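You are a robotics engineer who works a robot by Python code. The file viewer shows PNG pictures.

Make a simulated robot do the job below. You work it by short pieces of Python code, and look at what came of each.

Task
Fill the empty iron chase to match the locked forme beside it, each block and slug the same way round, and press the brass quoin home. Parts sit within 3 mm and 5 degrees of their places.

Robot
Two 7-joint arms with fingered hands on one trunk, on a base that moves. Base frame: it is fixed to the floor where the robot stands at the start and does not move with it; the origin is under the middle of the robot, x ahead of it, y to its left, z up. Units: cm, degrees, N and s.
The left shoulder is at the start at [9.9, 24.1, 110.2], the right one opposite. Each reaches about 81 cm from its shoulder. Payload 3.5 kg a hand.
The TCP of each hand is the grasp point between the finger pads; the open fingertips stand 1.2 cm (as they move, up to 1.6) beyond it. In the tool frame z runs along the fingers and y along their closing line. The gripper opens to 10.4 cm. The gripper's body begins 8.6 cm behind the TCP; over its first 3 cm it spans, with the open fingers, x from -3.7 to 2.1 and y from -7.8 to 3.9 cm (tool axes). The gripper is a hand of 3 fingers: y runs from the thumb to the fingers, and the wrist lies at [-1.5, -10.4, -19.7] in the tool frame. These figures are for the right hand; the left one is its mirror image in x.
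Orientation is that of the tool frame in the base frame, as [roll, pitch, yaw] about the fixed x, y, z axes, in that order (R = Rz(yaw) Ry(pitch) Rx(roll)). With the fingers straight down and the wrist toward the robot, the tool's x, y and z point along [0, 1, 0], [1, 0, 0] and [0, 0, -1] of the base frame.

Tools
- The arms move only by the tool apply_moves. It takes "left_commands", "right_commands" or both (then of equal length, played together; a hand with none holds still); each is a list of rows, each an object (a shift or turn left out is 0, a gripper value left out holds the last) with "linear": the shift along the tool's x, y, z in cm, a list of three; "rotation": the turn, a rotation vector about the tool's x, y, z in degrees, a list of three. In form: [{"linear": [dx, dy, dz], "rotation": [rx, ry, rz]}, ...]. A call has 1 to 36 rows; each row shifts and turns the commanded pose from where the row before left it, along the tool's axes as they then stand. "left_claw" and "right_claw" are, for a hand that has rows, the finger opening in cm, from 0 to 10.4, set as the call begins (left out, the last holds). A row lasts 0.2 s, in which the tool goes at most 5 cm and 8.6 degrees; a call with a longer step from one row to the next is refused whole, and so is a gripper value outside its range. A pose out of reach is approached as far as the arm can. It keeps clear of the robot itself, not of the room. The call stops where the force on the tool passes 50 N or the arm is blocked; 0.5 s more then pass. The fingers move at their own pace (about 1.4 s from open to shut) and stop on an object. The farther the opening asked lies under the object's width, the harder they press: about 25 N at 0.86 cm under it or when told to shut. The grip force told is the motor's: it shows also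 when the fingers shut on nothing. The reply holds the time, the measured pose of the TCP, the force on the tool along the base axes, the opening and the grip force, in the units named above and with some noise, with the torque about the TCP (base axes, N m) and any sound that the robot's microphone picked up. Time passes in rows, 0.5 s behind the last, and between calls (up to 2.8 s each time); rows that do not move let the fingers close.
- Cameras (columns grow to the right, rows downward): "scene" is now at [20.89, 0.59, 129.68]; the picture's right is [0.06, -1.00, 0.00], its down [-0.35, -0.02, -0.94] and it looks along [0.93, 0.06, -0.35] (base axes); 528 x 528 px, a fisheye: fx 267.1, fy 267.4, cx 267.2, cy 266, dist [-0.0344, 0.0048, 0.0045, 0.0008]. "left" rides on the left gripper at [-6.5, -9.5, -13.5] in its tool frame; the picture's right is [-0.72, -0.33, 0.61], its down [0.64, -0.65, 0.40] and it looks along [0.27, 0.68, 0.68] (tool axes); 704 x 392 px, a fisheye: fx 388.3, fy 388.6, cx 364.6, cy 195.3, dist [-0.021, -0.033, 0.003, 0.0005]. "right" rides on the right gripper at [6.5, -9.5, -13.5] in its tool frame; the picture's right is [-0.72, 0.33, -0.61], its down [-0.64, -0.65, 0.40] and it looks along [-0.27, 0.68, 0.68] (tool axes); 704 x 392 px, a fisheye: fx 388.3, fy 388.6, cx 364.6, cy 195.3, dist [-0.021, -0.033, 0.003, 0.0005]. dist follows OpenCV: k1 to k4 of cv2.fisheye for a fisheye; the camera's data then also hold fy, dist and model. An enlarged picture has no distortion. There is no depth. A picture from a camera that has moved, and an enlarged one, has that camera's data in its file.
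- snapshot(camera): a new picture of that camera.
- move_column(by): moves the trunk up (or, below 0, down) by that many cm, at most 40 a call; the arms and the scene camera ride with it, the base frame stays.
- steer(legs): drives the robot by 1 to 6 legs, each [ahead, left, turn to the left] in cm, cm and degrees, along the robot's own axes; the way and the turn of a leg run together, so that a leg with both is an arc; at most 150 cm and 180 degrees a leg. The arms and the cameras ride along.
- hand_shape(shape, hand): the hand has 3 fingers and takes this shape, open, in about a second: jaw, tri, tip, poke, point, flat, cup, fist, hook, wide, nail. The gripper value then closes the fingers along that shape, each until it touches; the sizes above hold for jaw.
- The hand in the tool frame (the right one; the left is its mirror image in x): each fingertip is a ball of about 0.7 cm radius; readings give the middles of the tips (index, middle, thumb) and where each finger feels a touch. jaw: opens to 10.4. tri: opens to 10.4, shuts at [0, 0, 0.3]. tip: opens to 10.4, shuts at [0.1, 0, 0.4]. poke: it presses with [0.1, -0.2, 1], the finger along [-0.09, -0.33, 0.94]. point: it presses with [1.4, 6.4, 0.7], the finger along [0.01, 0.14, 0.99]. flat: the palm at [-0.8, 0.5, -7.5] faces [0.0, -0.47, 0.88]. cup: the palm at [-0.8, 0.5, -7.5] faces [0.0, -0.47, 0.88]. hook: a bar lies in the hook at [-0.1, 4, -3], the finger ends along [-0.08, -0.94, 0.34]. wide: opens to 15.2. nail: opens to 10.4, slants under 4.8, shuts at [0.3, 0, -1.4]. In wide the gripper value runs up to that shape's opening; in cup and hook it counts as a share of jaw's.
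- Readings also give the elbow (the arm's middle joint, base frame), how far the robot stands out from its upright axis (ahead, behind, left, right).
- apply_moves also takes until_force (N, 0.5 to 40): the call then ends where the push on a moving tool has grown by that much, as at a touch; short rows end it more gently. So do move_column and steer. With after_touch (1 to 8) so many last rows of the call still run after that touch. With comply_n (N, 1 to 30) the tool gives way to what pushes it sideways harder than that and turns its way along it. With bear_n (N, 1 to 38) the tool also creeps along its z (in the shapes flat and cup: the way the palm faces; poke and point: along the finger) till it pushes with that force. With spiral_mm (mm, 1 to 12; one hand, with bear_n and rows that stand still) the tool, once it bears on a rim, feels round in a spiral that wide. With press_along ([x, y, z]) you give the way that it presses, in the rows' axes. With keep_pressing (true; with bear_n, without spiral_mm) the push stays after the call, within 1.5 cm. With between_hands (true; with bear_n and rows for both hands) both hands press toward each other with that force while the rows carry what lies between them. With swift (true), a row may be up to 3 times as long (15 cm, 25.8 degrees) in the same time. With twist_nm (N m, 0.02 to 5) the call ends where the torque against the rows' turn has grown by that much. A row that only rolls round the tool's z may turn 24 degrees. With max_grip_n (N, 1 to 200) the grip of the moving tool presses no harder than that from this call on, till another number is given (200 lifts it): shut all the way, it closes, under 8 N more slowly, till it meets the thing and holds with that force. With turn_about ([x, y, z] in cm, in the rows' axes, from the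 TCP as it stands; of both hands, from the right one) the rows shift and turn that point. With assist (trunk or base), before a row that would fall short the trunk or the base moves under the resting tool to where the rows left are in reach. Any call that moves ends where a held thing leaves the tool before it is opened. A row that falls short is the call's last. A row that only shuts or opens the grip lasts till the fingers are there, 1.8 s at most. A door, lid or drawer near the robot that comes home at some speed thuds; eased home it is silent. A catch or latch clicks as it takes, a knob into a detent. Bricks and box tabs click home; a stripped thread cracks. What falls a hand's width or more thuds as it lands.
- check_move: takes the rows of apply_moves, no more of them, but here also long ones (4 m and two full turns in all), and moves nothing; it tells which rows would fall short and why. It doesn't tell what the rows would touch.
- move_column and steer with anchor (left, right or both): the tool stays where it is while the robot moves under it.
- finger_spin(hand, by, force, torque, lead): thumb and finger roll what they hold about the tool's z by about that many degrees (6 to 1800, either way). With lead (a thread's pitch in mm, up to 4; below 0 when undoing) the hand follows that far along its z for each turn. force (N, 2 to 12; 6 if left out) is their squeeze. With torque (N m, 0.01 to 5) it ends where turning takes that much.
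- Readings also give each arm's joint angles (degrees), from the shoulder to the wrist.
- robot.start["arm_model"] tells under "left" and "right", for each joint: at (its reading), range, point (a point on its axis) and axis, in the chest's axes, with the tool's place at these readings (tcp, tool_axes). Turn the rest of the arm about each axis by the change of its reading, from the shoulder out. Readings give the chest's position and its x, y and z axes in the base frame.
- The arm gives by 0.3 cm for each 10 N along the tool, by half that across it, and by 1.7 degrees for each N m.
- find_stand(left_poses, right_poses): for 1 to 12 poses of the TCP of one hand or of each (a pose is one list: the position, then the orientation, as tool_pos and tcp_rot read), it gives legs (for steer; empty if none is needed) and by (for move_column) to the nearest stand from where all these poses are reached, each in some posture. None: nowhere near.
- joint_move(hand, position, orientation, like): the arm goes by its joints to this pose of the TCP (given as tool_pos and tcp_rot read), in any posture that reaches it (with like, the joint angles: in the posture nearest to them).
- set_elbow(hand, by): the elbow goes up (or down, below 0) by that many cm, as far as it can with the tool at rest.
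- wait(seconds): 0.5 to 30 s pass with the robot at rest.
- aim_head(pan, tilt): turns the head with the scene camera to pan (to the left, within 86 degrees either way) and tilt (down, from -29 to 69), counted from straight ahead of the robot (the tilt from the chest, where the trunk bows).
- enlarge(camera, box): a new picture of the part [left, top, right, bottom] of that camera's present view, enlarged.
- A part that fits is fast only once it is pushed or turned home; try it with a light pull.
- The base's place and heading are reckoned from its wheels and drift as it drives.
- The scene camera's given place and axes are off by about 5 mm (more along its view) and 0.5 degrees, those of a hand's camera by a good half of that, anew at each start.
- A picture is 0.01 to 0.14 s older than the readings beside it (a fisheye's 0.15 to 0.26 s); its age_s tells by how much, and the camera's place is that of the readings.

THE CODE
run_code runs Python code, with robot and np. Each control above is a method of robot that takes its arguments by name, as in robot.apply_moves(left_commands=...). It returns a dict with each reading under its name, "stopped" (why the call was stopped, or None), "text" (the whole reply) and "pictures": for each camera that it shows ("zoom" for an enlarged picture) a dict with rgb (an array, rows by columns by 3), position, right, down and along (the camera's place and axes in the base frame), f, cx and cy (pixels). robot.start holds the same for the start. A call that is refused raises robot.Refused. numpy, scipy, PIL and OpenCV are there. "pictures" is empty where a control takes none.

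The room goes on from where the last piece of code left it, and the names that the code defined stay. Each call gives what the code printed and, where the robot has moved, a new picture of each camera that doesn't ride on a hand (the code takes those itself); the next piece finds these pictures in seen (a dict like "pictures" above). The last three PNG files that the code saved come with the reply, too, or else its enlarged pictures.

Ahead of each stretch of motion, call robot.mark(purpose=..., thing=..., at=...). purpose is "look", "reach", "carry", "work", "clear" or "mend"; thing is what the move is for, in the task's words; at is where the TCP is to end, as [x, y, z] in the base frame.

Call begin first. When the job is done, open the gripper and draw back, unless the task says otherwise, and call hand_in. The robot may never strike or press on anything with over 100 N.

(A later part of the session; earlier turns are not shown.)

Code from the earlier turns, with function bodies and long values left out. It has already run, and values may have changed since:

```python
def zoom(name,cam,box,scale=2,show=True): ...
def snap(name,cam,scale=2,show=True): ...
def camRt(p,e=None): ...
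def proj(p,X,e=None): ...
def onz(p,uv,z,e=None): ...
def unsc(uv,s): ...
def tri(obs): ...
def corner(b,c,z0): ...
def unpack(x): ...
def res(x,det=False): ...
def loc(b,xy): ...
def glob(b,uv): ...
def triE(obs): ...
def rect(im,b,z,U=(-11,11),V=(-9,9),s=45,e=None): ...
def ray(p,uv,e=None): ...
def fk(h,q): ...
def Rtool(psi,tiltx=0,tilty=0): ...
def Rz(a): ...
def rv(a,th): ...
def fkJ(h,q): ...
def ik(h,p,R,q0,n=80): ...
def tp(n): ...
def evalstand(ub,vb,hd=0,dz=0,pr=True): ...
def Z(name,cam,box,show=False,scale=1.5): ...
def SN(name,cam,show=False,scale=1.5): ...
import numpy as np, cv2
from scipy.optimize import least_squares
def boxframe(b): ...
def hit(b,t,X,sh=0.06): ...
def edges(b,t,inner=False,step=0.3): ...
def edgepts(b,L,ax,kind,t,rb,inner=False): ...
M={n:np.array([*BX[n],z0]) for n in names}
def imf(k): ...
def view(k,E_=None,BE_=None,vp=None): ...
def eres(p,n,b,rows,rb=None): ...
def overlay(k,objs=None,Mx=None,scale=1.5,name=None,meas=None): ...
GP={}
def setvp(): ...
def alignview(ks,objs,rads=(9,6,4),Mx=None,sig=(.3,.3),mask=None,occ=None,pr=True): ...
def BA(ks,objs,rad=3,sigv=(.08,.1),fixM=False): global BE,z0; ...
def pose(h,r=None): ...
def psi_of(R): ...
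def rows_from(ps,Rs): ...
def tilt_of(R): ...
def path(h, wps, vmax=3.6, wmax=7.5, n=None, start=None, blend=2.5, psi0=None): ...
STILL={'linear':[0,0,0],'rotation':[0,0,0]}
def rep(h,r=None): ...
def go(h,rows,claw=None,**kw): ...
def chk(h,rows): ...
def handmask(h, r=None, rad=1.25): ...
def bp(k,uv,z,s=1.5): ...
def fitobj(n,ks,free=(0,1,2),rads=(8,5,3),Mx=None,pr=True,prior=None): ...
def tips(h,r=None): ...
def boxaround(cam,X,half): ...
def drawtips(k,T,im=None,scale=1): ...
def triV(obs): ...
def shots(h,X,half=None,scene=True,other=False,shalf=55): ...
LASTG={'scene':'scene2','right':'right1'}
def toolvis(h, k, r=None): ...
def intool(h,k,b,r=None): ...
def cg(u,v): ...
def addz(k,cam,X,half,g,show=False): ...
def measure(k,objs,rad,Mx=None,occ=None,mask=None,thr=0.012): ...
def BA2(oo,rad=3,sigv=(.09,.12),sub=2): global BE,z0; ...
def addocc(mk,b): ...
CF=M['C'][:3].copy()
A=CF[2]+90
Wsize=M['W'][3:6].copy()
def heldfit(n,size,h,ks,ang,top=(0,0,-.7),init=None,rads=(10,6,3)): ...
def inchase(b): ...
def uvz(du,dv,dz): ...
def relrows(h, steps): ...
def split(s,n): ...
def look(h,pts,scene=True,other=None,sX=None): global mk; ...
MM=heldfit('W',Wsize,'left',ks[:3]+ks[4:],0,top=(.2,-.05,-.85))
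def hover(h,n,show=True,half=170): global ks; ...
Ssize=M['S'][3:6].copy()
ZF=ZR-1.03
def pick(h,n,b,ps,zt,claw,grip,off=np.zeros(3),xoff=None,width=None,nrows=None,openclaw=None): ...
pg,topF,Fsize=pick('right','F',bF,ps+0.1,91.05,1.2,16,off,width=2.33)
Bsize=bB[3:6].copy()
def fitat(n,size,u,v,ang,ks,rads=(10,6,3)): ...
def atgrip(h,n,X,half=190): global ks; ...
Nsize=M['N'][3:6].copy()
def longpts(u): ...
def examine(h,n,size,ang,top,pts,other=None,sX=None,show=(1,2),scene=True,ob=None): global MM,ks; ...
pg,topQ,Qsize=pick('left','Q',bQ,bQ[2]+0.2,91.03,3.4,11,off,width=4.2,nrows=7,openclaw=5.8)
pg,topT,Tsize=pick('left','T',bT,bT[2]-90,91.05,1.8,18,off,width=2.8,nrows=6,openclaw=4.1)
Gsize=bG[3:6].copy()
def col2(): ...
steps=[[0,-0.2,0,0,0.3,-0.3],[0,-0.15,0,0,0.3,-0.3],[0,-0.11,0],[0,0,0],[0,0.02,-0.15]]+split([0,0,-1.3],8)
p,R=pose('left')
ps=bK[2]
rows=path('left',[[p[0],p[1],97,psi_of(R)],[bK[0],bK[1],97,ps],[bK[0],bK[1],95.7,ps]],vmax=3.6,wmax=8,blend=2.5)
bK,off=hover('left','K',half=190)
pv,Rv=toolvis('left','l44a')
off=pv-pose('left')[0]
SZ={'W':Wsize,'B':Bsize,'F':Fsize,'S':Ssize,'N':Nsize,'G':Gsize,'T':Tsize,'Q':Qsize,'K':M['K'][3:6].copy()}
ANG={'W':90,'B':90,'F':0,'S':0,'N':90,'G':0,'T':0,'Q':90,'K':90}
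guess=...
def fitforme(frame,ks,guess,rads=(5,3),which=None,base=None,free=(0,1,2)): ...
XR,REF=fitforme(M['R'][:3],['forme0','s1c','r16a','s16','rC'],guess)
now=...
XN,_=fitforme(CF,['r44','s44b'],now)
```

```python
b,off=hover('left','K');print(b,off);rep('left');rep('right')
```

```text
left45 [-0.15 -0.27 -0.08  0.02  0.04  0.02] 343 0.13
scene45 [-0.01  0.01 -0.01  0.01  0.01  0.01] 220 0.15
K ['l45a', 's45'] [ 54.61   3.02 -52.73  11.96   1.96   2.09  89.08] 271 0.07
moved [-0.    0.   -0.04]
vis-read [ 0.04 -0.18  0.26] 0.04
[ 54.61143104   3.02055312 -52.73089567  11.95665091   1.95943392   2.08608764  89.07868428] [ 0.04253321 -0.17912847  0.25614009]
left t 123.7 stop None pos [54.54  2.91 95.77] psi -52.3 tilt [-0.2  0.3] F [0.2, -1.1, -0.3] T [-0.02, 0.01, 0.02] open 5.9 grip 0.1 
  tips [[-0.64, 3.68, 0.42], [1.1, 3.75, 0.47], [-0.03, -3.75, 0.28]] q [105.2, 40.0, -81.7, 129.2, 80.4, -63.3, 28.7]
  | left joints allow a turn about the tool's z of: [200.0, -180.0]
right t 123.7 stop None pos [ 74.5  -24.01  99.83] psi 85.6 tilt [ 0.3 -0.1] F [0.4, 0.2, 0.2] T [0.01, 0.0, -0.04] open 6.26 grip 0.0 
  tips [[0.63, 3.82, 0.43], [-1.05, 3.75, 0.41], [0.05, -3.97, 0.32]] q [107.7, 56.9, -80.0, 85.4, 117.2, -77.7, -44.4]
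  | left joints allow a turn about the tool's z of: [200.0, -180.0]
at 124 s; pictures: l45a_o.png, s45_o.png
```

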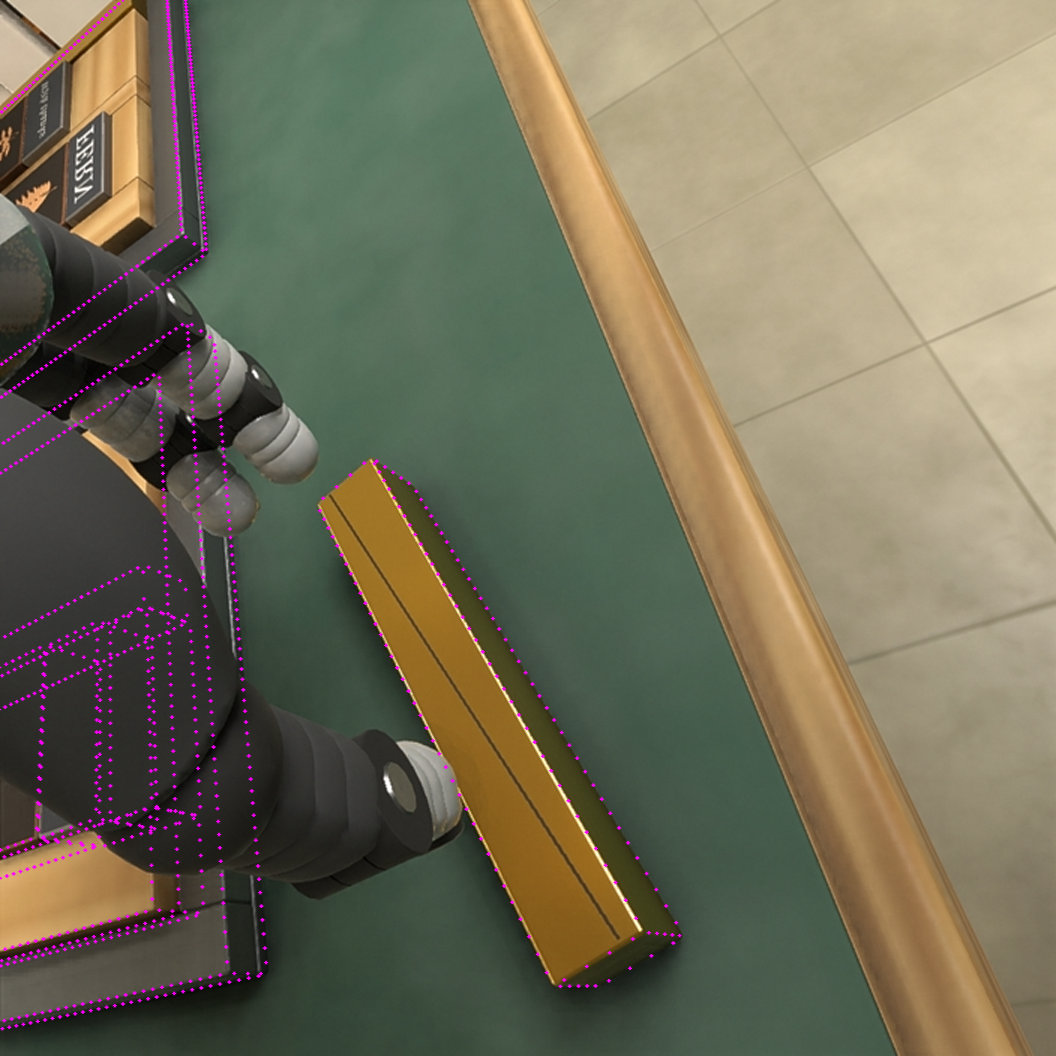

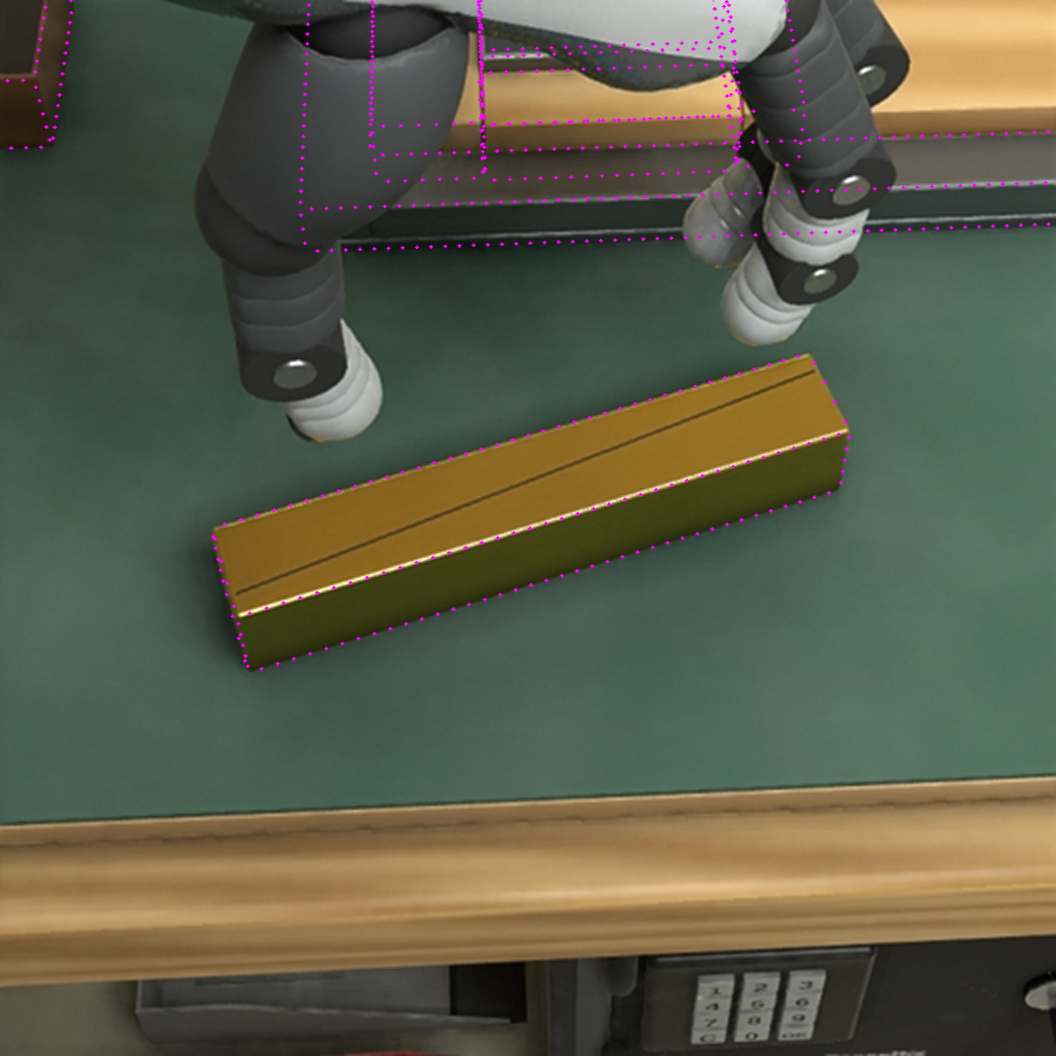

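```python
bK=b.copy();M['K']=bK.copy()
ps=bK[2];R=Rtool(ps)
t=np.array([bK[0],bK[1],90.42])-0.24*R[:,0]-off*[1,1,0]
robot.mark(purpose='reach',thing='brass quoin',at=[float(x) for x in t])
rows=path('left',[[t[0],t[1],94.2,ps,-0.2,0],[*t,ps,-0.4,0]],vmax=1.0,n=11,blend=0.8)
go('left',rows,claw=12.9)
X=np.array([bK[0],bK[1],90.6])+6*R[:,1]
off=atgrip('left','K',X)
```

```text
left t 126.1 stop None pos [54.41  3.17 90.39] psi -53.0 tilt [-0.  0.] F [0.7, -0.3, 0.9] T [0.0, 0.01, 0.02] open 13.02 grip 0.0 
  tips [[-0.61, 7.07, -0.47], [1.12, 7.2, -0.43], [-0.06, -7.29, -0.61]] q [99.3, 40.9, -86.7, 130.0, 72.0, -59.1, 28.6]
  | left joints allow a turn about the tool's z of: [200.0, -130.0]
left46 [ 0.08 -0.09  0.24 -0.   -0.01 -0.08] 293 0.16
scene46 [ 0.01 -0.01 -0.    0.   -0.01 -0.  ] 252 0.09
(array([ 0.12,  0.04, -0.95]), array([ 0.006,  1.   , -0.   ]), array([ 0.001, -0.   , -1.   ]))
vis-read [ 0.08 -0.19 -0.17]
at 126 s; pictures: scene, l46a.png, l46b.png, s46.png
```

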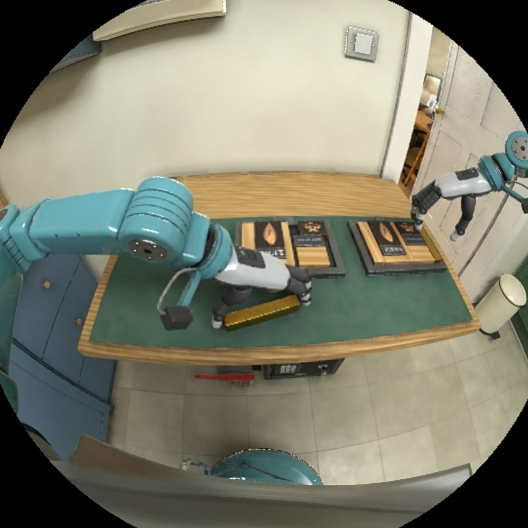

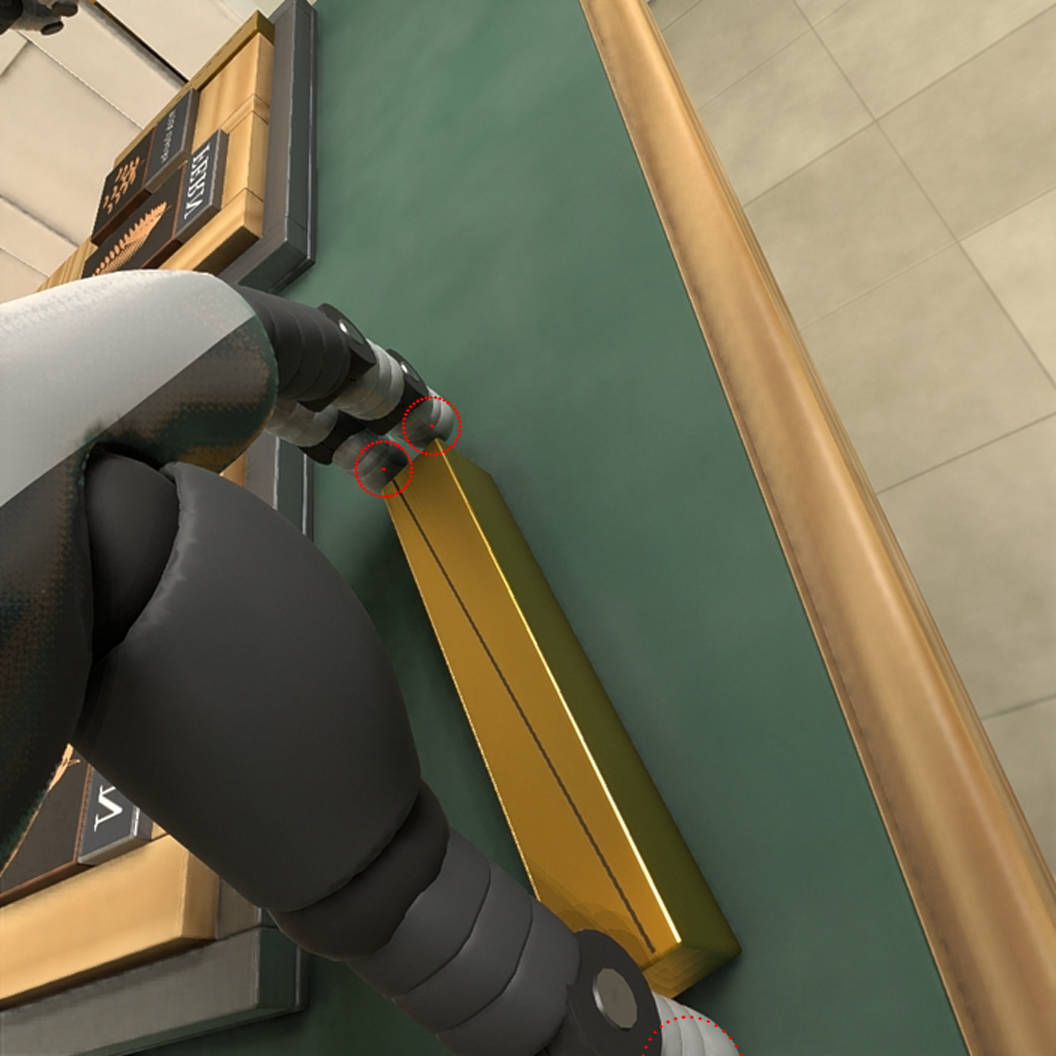

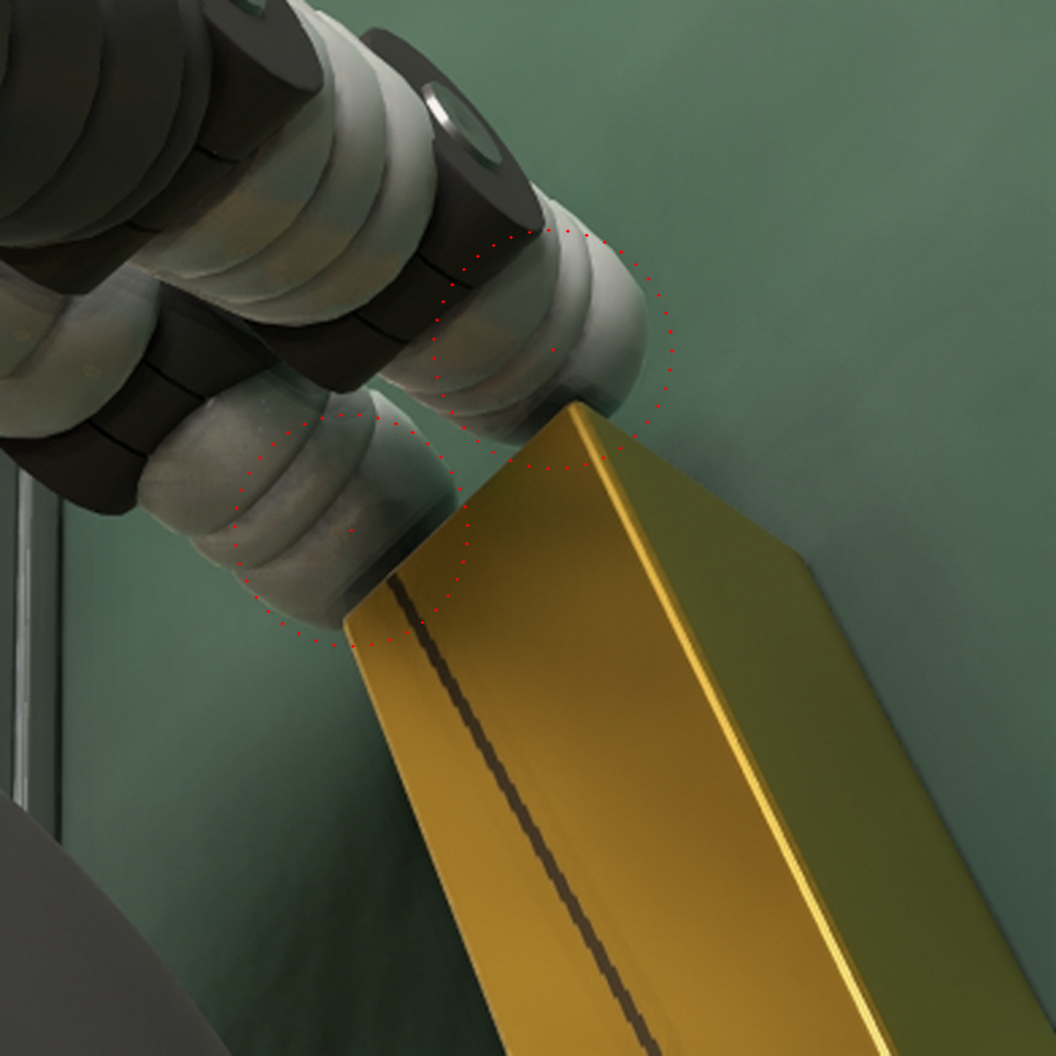

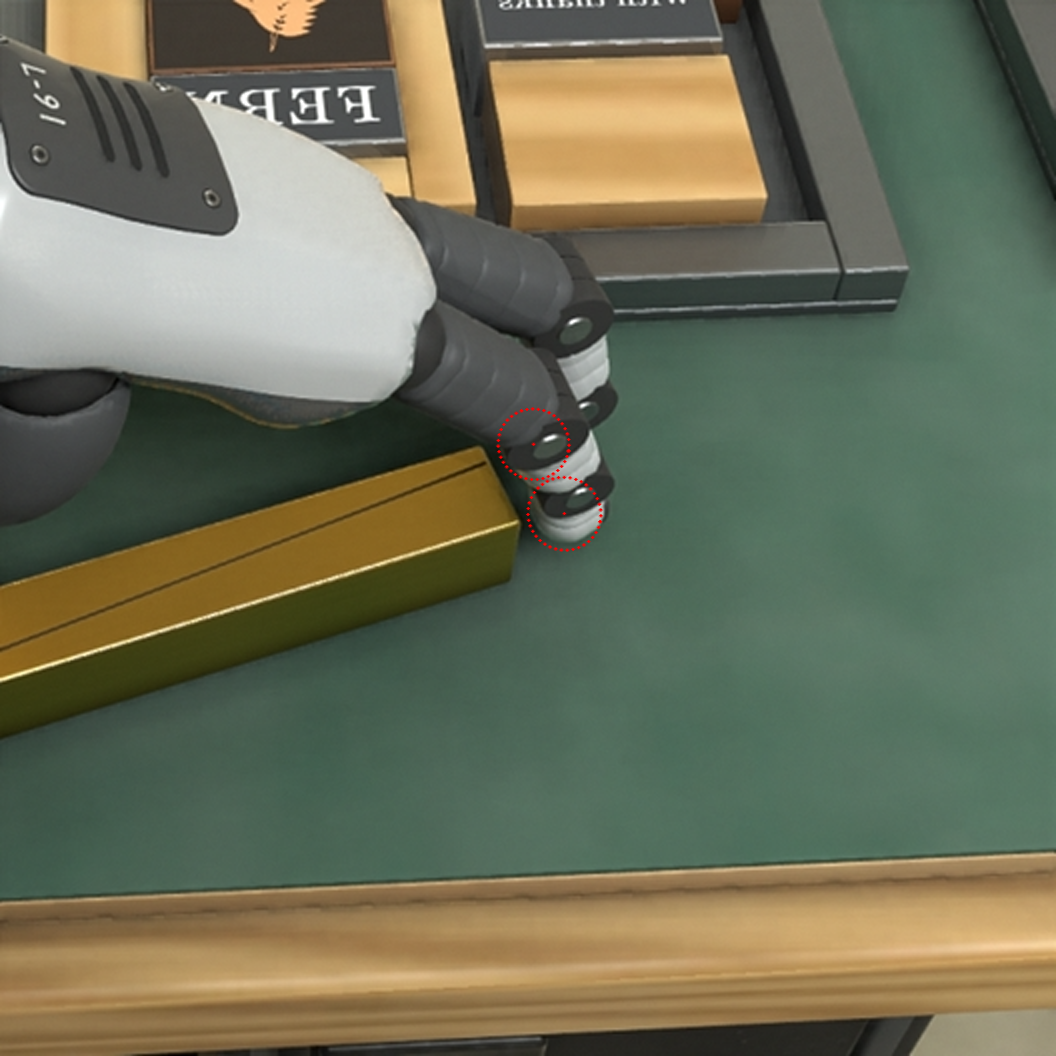

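```python
rows=[{'linear':[-0.06,0,-0.07],'rotation':[0,0,0]},{'linear':[-0.06,0,-0.07],'rotation':[0,0,0]},STILL,STILL,STILL,STILL]
r=go('left',rows,claw=10.6,max_grip_n=20)
print(r['text'])
```

```text
left t 127.9 stop None pos [54.34  3.08 90.39] psi -53.0 tilt [-0.  0.] F [0.8, -0.7, -1.8] T [0.01, -0.04, -0.03] open 12.03 grip 20.0 
  tips [[-0.55, 6.6, -0.23], [0.93, 6.5, -0.18], [0.0, -6.42, -0.13]] q [99.4, 40.7, -86.6, 130.1, 71.9, -59.2, 28.8]
  | left_mean force: [0.12, -0.08, -2.21]
  | left_touch: [[-0.66, 6.16, -0.93], [1.02, 5.92, -0.15], [0.02, -5.84, -0.81]]
  | right_mean force: [0.09, -0.09, -0.04]
  | left joints allow a turn about the tool's z of: [200.0, -130.0]
time: 127.9
left_tool_pos: [54.34, 3.08, 90.39]
left_tcp_rot: [180.0, 0.0, 37.0]
left_contact_force: [0.8, -0.7, -1.8]
left_mean force: [0.12, -0.08, -2.21]
left_wrist_torque: [0.01, -0.04, -0.03]
left_opening: 12.03
left_grasp_force: 20.0
left_shape: wide
left_fingertips: [[-0.55, 6.6, -0.23], [0.93, 6.5, -0.18], [0.0, -6.42, -0.13]]
left_touch: [[-0.66, 6.16, -0.93], [1.02, 5.92, -0.15], [0.02, -5.84, -0.81]]
left_joint angles: [99.4, 40.7, -86.6, 130.1, 71.9, -59.2, 28.8]
left_elbow: [40.68, 38.85, 109.07]
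right_tool_pos: [74.49, -24.01, 99.85]
right_tcp_rot: [-179.7, 0.1, 175.6]
right_contact_force: [-0.2, -0.3, 0.0]
right_mean force: [0.09, -0.09, -0.04]
right_wrist_torque: [-0.02, 0.0, 0.02]
right_opening: 6.26
right_grasp_force: 0.1
right_shape: jaw
right_fingertips: [[0.63, 3.82, 0.43], [-1.05, 3.75, 0.41], [0.05, -3.97, 0.32]]
right_joint angles: [107.9, 56.9, -79.9, 85.4, 117.2, -77.8, -44.3]
right_elbow: [52.71, -49.92, 112.37]
left joints allow a turn about the tool's z of: [200.0, -130.0]
trunk travel left (down, up): [-20.1, 55.3]
robot x, y, heading: [15.19, -9.2, 11.8]
stands out: [59.5, 24.0, 47.7, 54.4]
chest position: [23.09, -7.23, 110.53]
chest axes: [[0.9549, 0.199, -0.2203], [-0.204, 0.979, 0.0], [0.2157, 0.045, 0.9754]]
head pan, tilt: [5.9, 48.0]
at 128 s; pictures: scene
```

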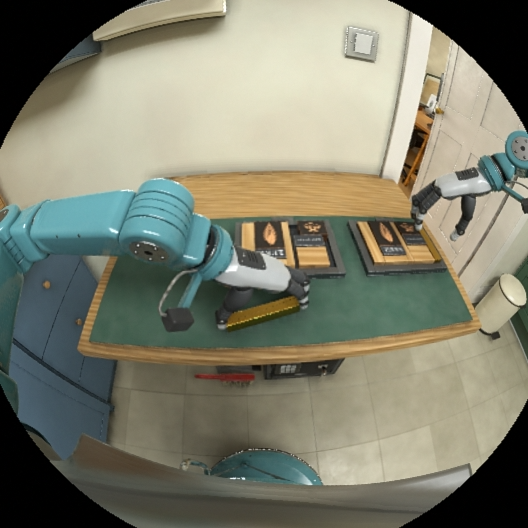

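```python
off=atgrip('left','K',X)
```

```text
left47 [ 0.01 -0.21  0.23  0.66  0.01 -0.26] 266 0.15
scene47 [-0.   -0.1   0.01  0.   -0.   -0.12] 257 0.18
(array([ 0.14,  0.06, -0.9 ]), array([ 0.001,  1.   , -0.009]), array([ 0.007, -0.009, -1.   ]))
vis-read [ 0.12 -0.08 -0.13]
at 128 s; pictures: l47a.png, l47b.png, s47.png
```

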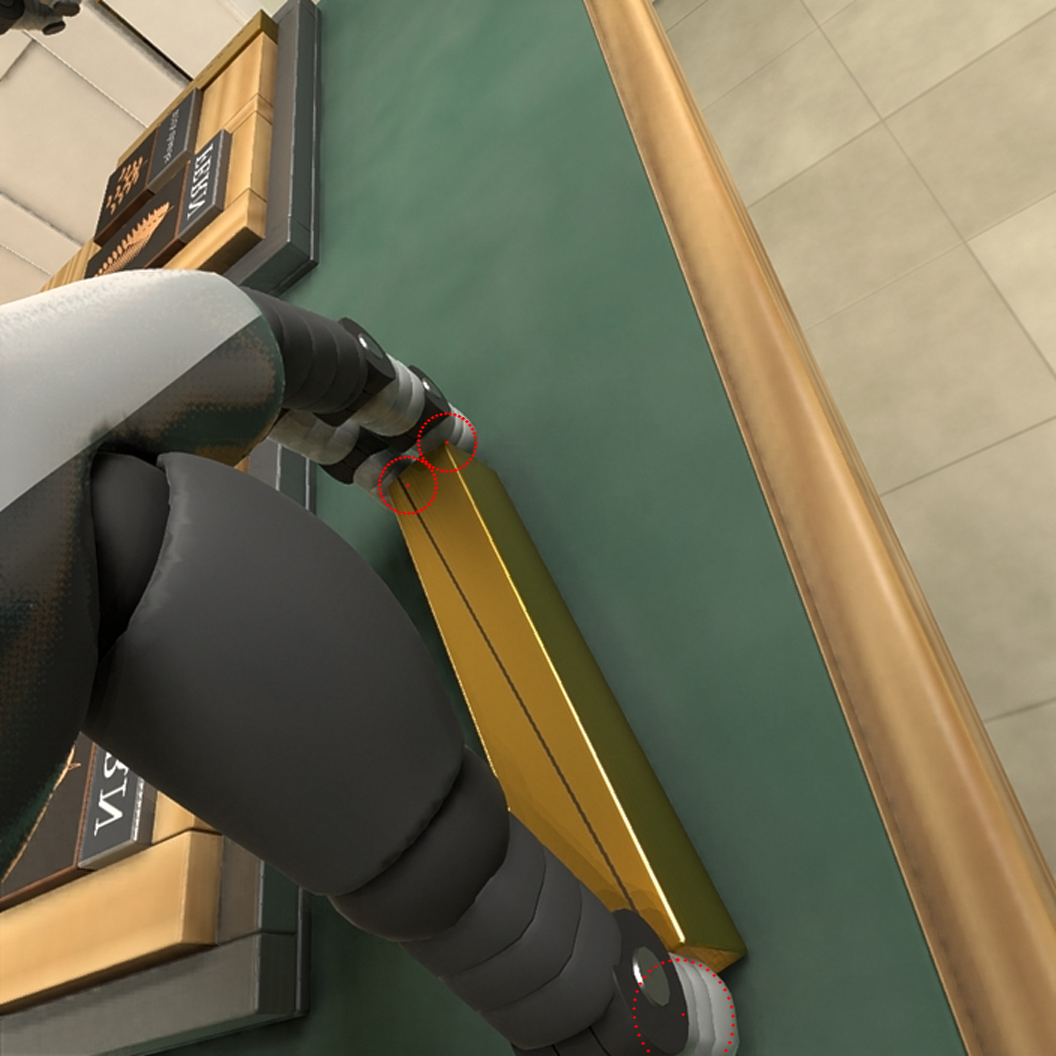

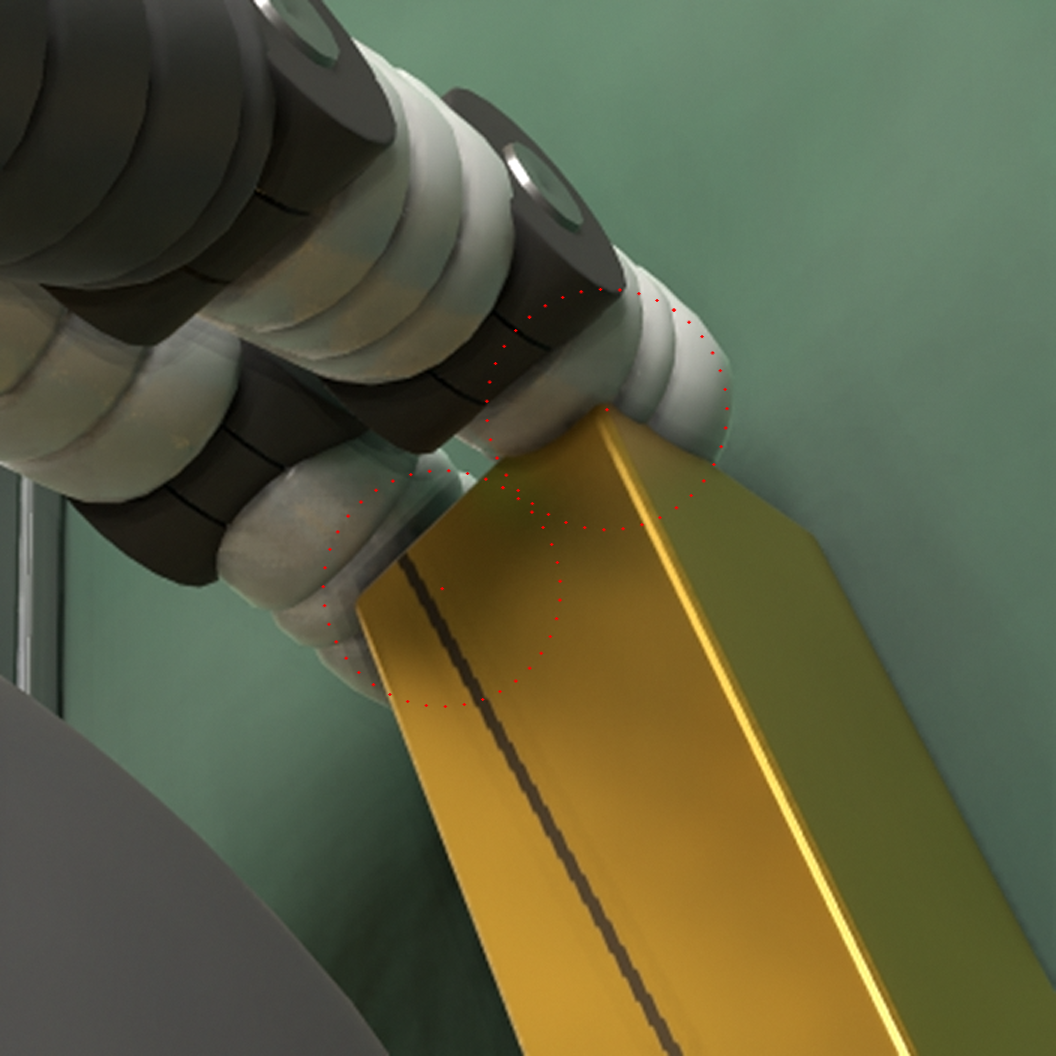

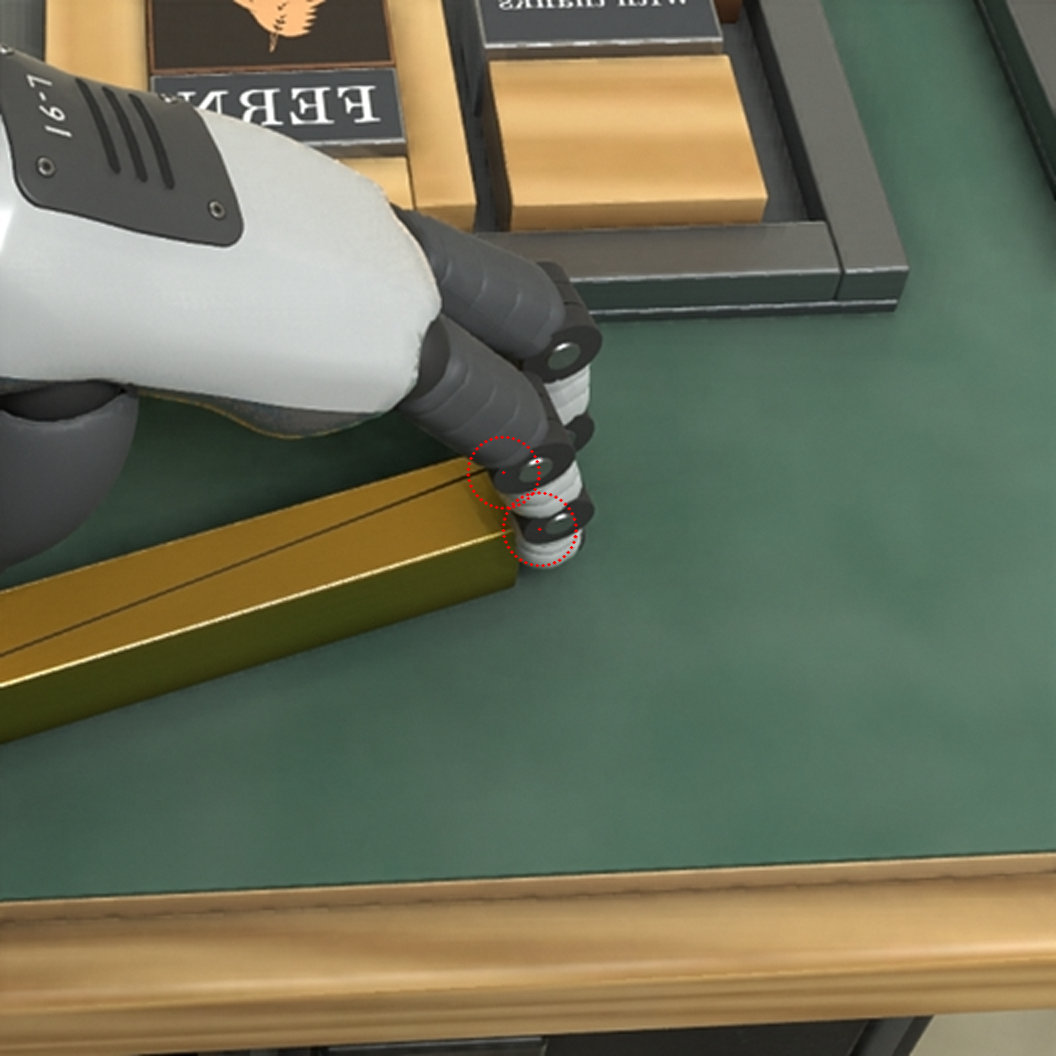

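```python
topK=np.array([0.22,0.06,-0.9]);sizeK=bK[3:6].copy();M.pop('K')
p,R=pose('left');Rt=Rtool(A)
t=np.array([*cg(10.0,0),92.55])-topK[0]*Rt[:,0]-topK[1]*Rt[:,1]
robot.mark(purpose='carry',thing='brass quoin',at=[float(x) for x in t])
rows=path('left',[[p[0],p[1],95.6,-52],[t[0],t[1],95.6,A],[*t,A]],vmax=2.4,wmax=6,blend=3)
chk('left',rows)
r=go('left',rows)
```

```text
17 every row is in reach
left fingertips at the last pose, as now bent (base frame): [[80.3, -4.5, 92.9], [79.7, -3.1, 92.8], [68.0, -8.6, 92.9]]
left t 131.6 stop None pos [74.   -6.3  92.73] psi 21.2 tilt [ 0.2 -0.2] F [-0.1, -0.8, -1.7] T [-0.03, 0.01, 0.03] open 11.94 grip 20.0 
  tips [[-0.55, 6.6, -0.23], [0.92, 6.51, -0.01], [0.16, -6.37, -0.22]] q [107.5, -7.7, -91.6, 71.1, 58.2, -88.2, 89.0]
  | left_touch: [[-0.76, 6.12, -0.74], [0.95, 6.13, 0.04], [0.12, -5.87, -0.86]]
  | left joints allow a turn about the tool's z of: [110.0, -30.0]
at 132 s; pictures: scene
```

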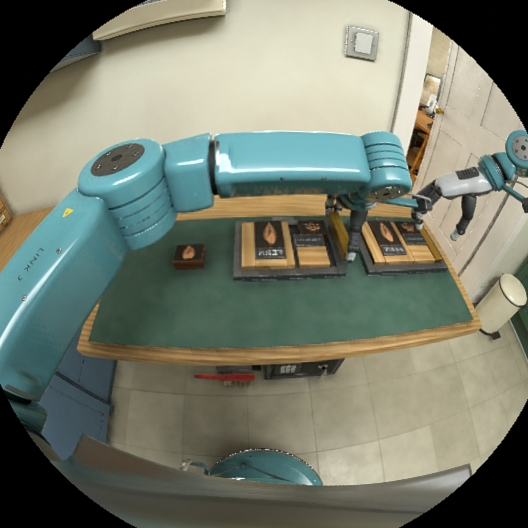

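```python
examine('left','K',sizeK,0,topK,longpts(9.2),other='right',sX=[*cg(7,0),91],show=(0,4,5))
```

```text
left48 [-0.08  0.34 -0.15 -0.95  0.    0.11] 151 0.27
scene48 [-0.01  0.   -0.01 -0.01  0.   -0.  ] 466 0.23
right48 [-0.13  0.17  0.05 -0.2  -0.   -0.06] 610 0.12
K ['l48a', 'l48b', 'l48c', 'l48d', 's48', 'r48', 'r48w'] [73.81 -6.33 20.55 11.96  1.96  2.09 91.65 -1.32  0.35] 599 0.24
  corner u,v [11.2  -6.12] above rim 1.18
  corner u,v [ 9.24 -6.11] above rim 1.13
  corner u,v [11.24  5.84] above rim 1.1
  corner u,v [9.28 5.85] above rim 1.06
  centre [10.22 -0.13] angle -0.22
(array([-0.01, -0.09, -0.93]), array([-0.002,  1.   ,  0.015]), array([ 0.013,  0.015, -1.   ]))
['l48a', 'l48b', 'l48c', 'l48d', 's48', 'r48', 'r48w']
at 132 s; pictures: l48a_o.png, s48_o.png, r48_o.png
```

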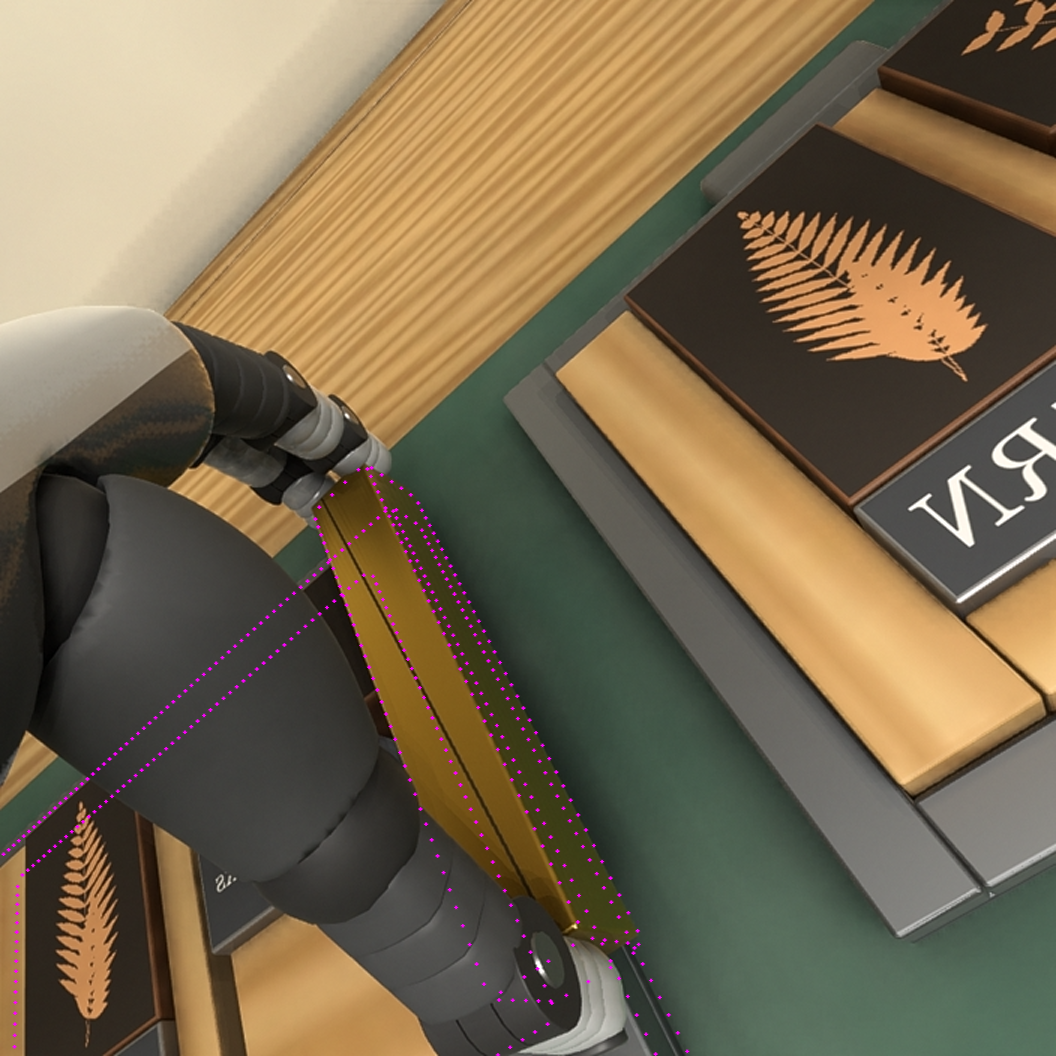

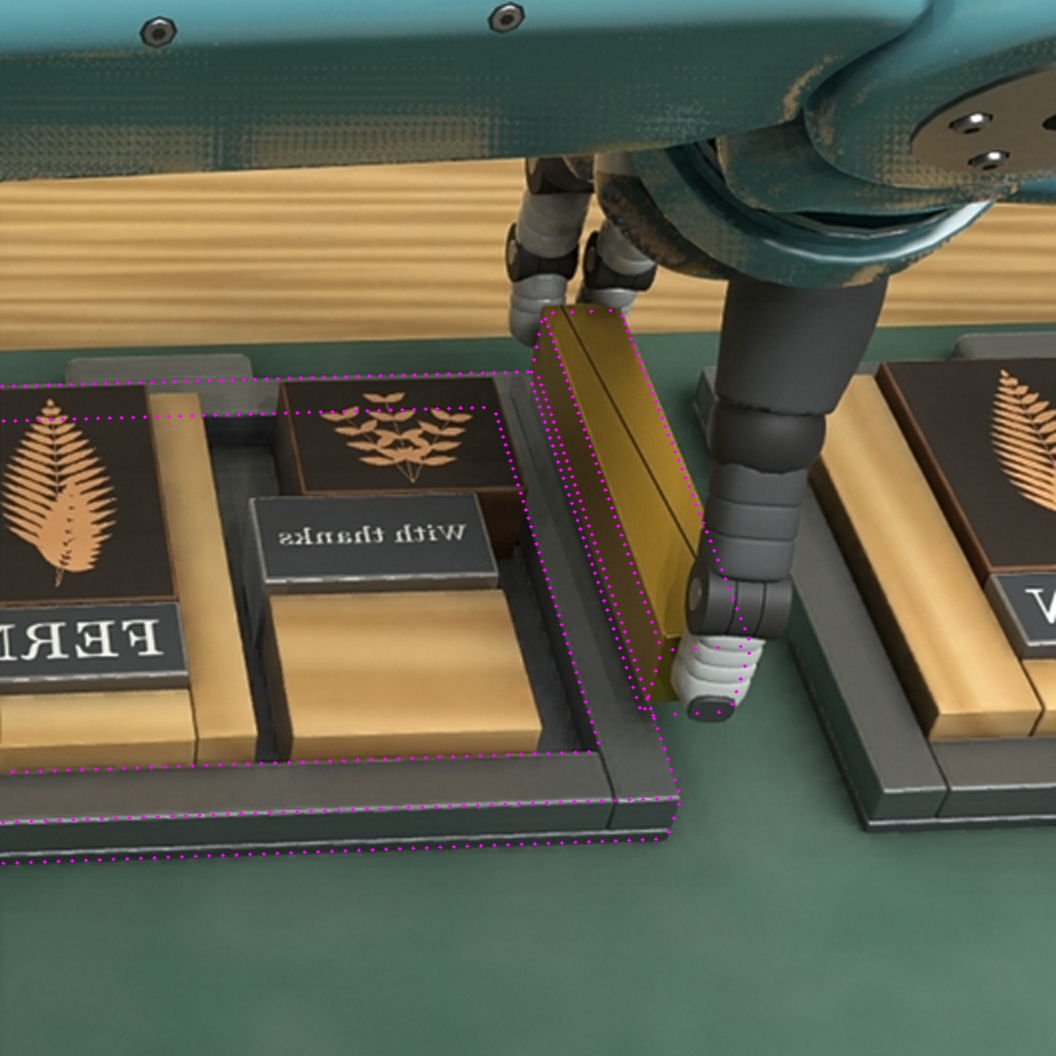

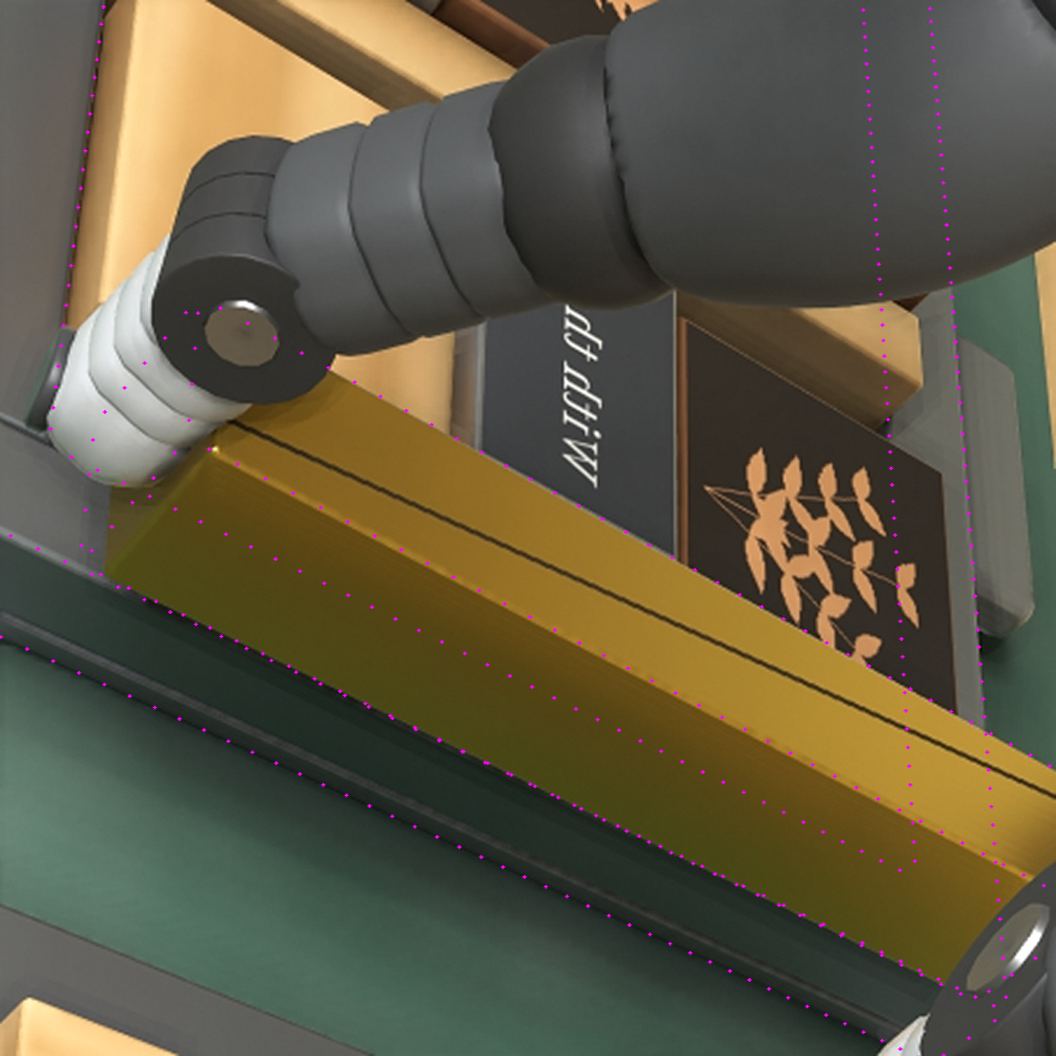

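```python
addz('rn','right',[*cg(10.2,-6),92],25,'right48');addz('sn','scene',[*cg(10.2,-5),92],22,'scene48')
overlay('rn',['K','C','Ci'],MM);overlay('sn',['K','C','Ci'],MM);overlay('r48w',['K','C','Ci','W','B','F','S','N'],MM)
```

```text
at 132 s; pictures: rn_o.png, sn_o.png, r48w_o.png
```

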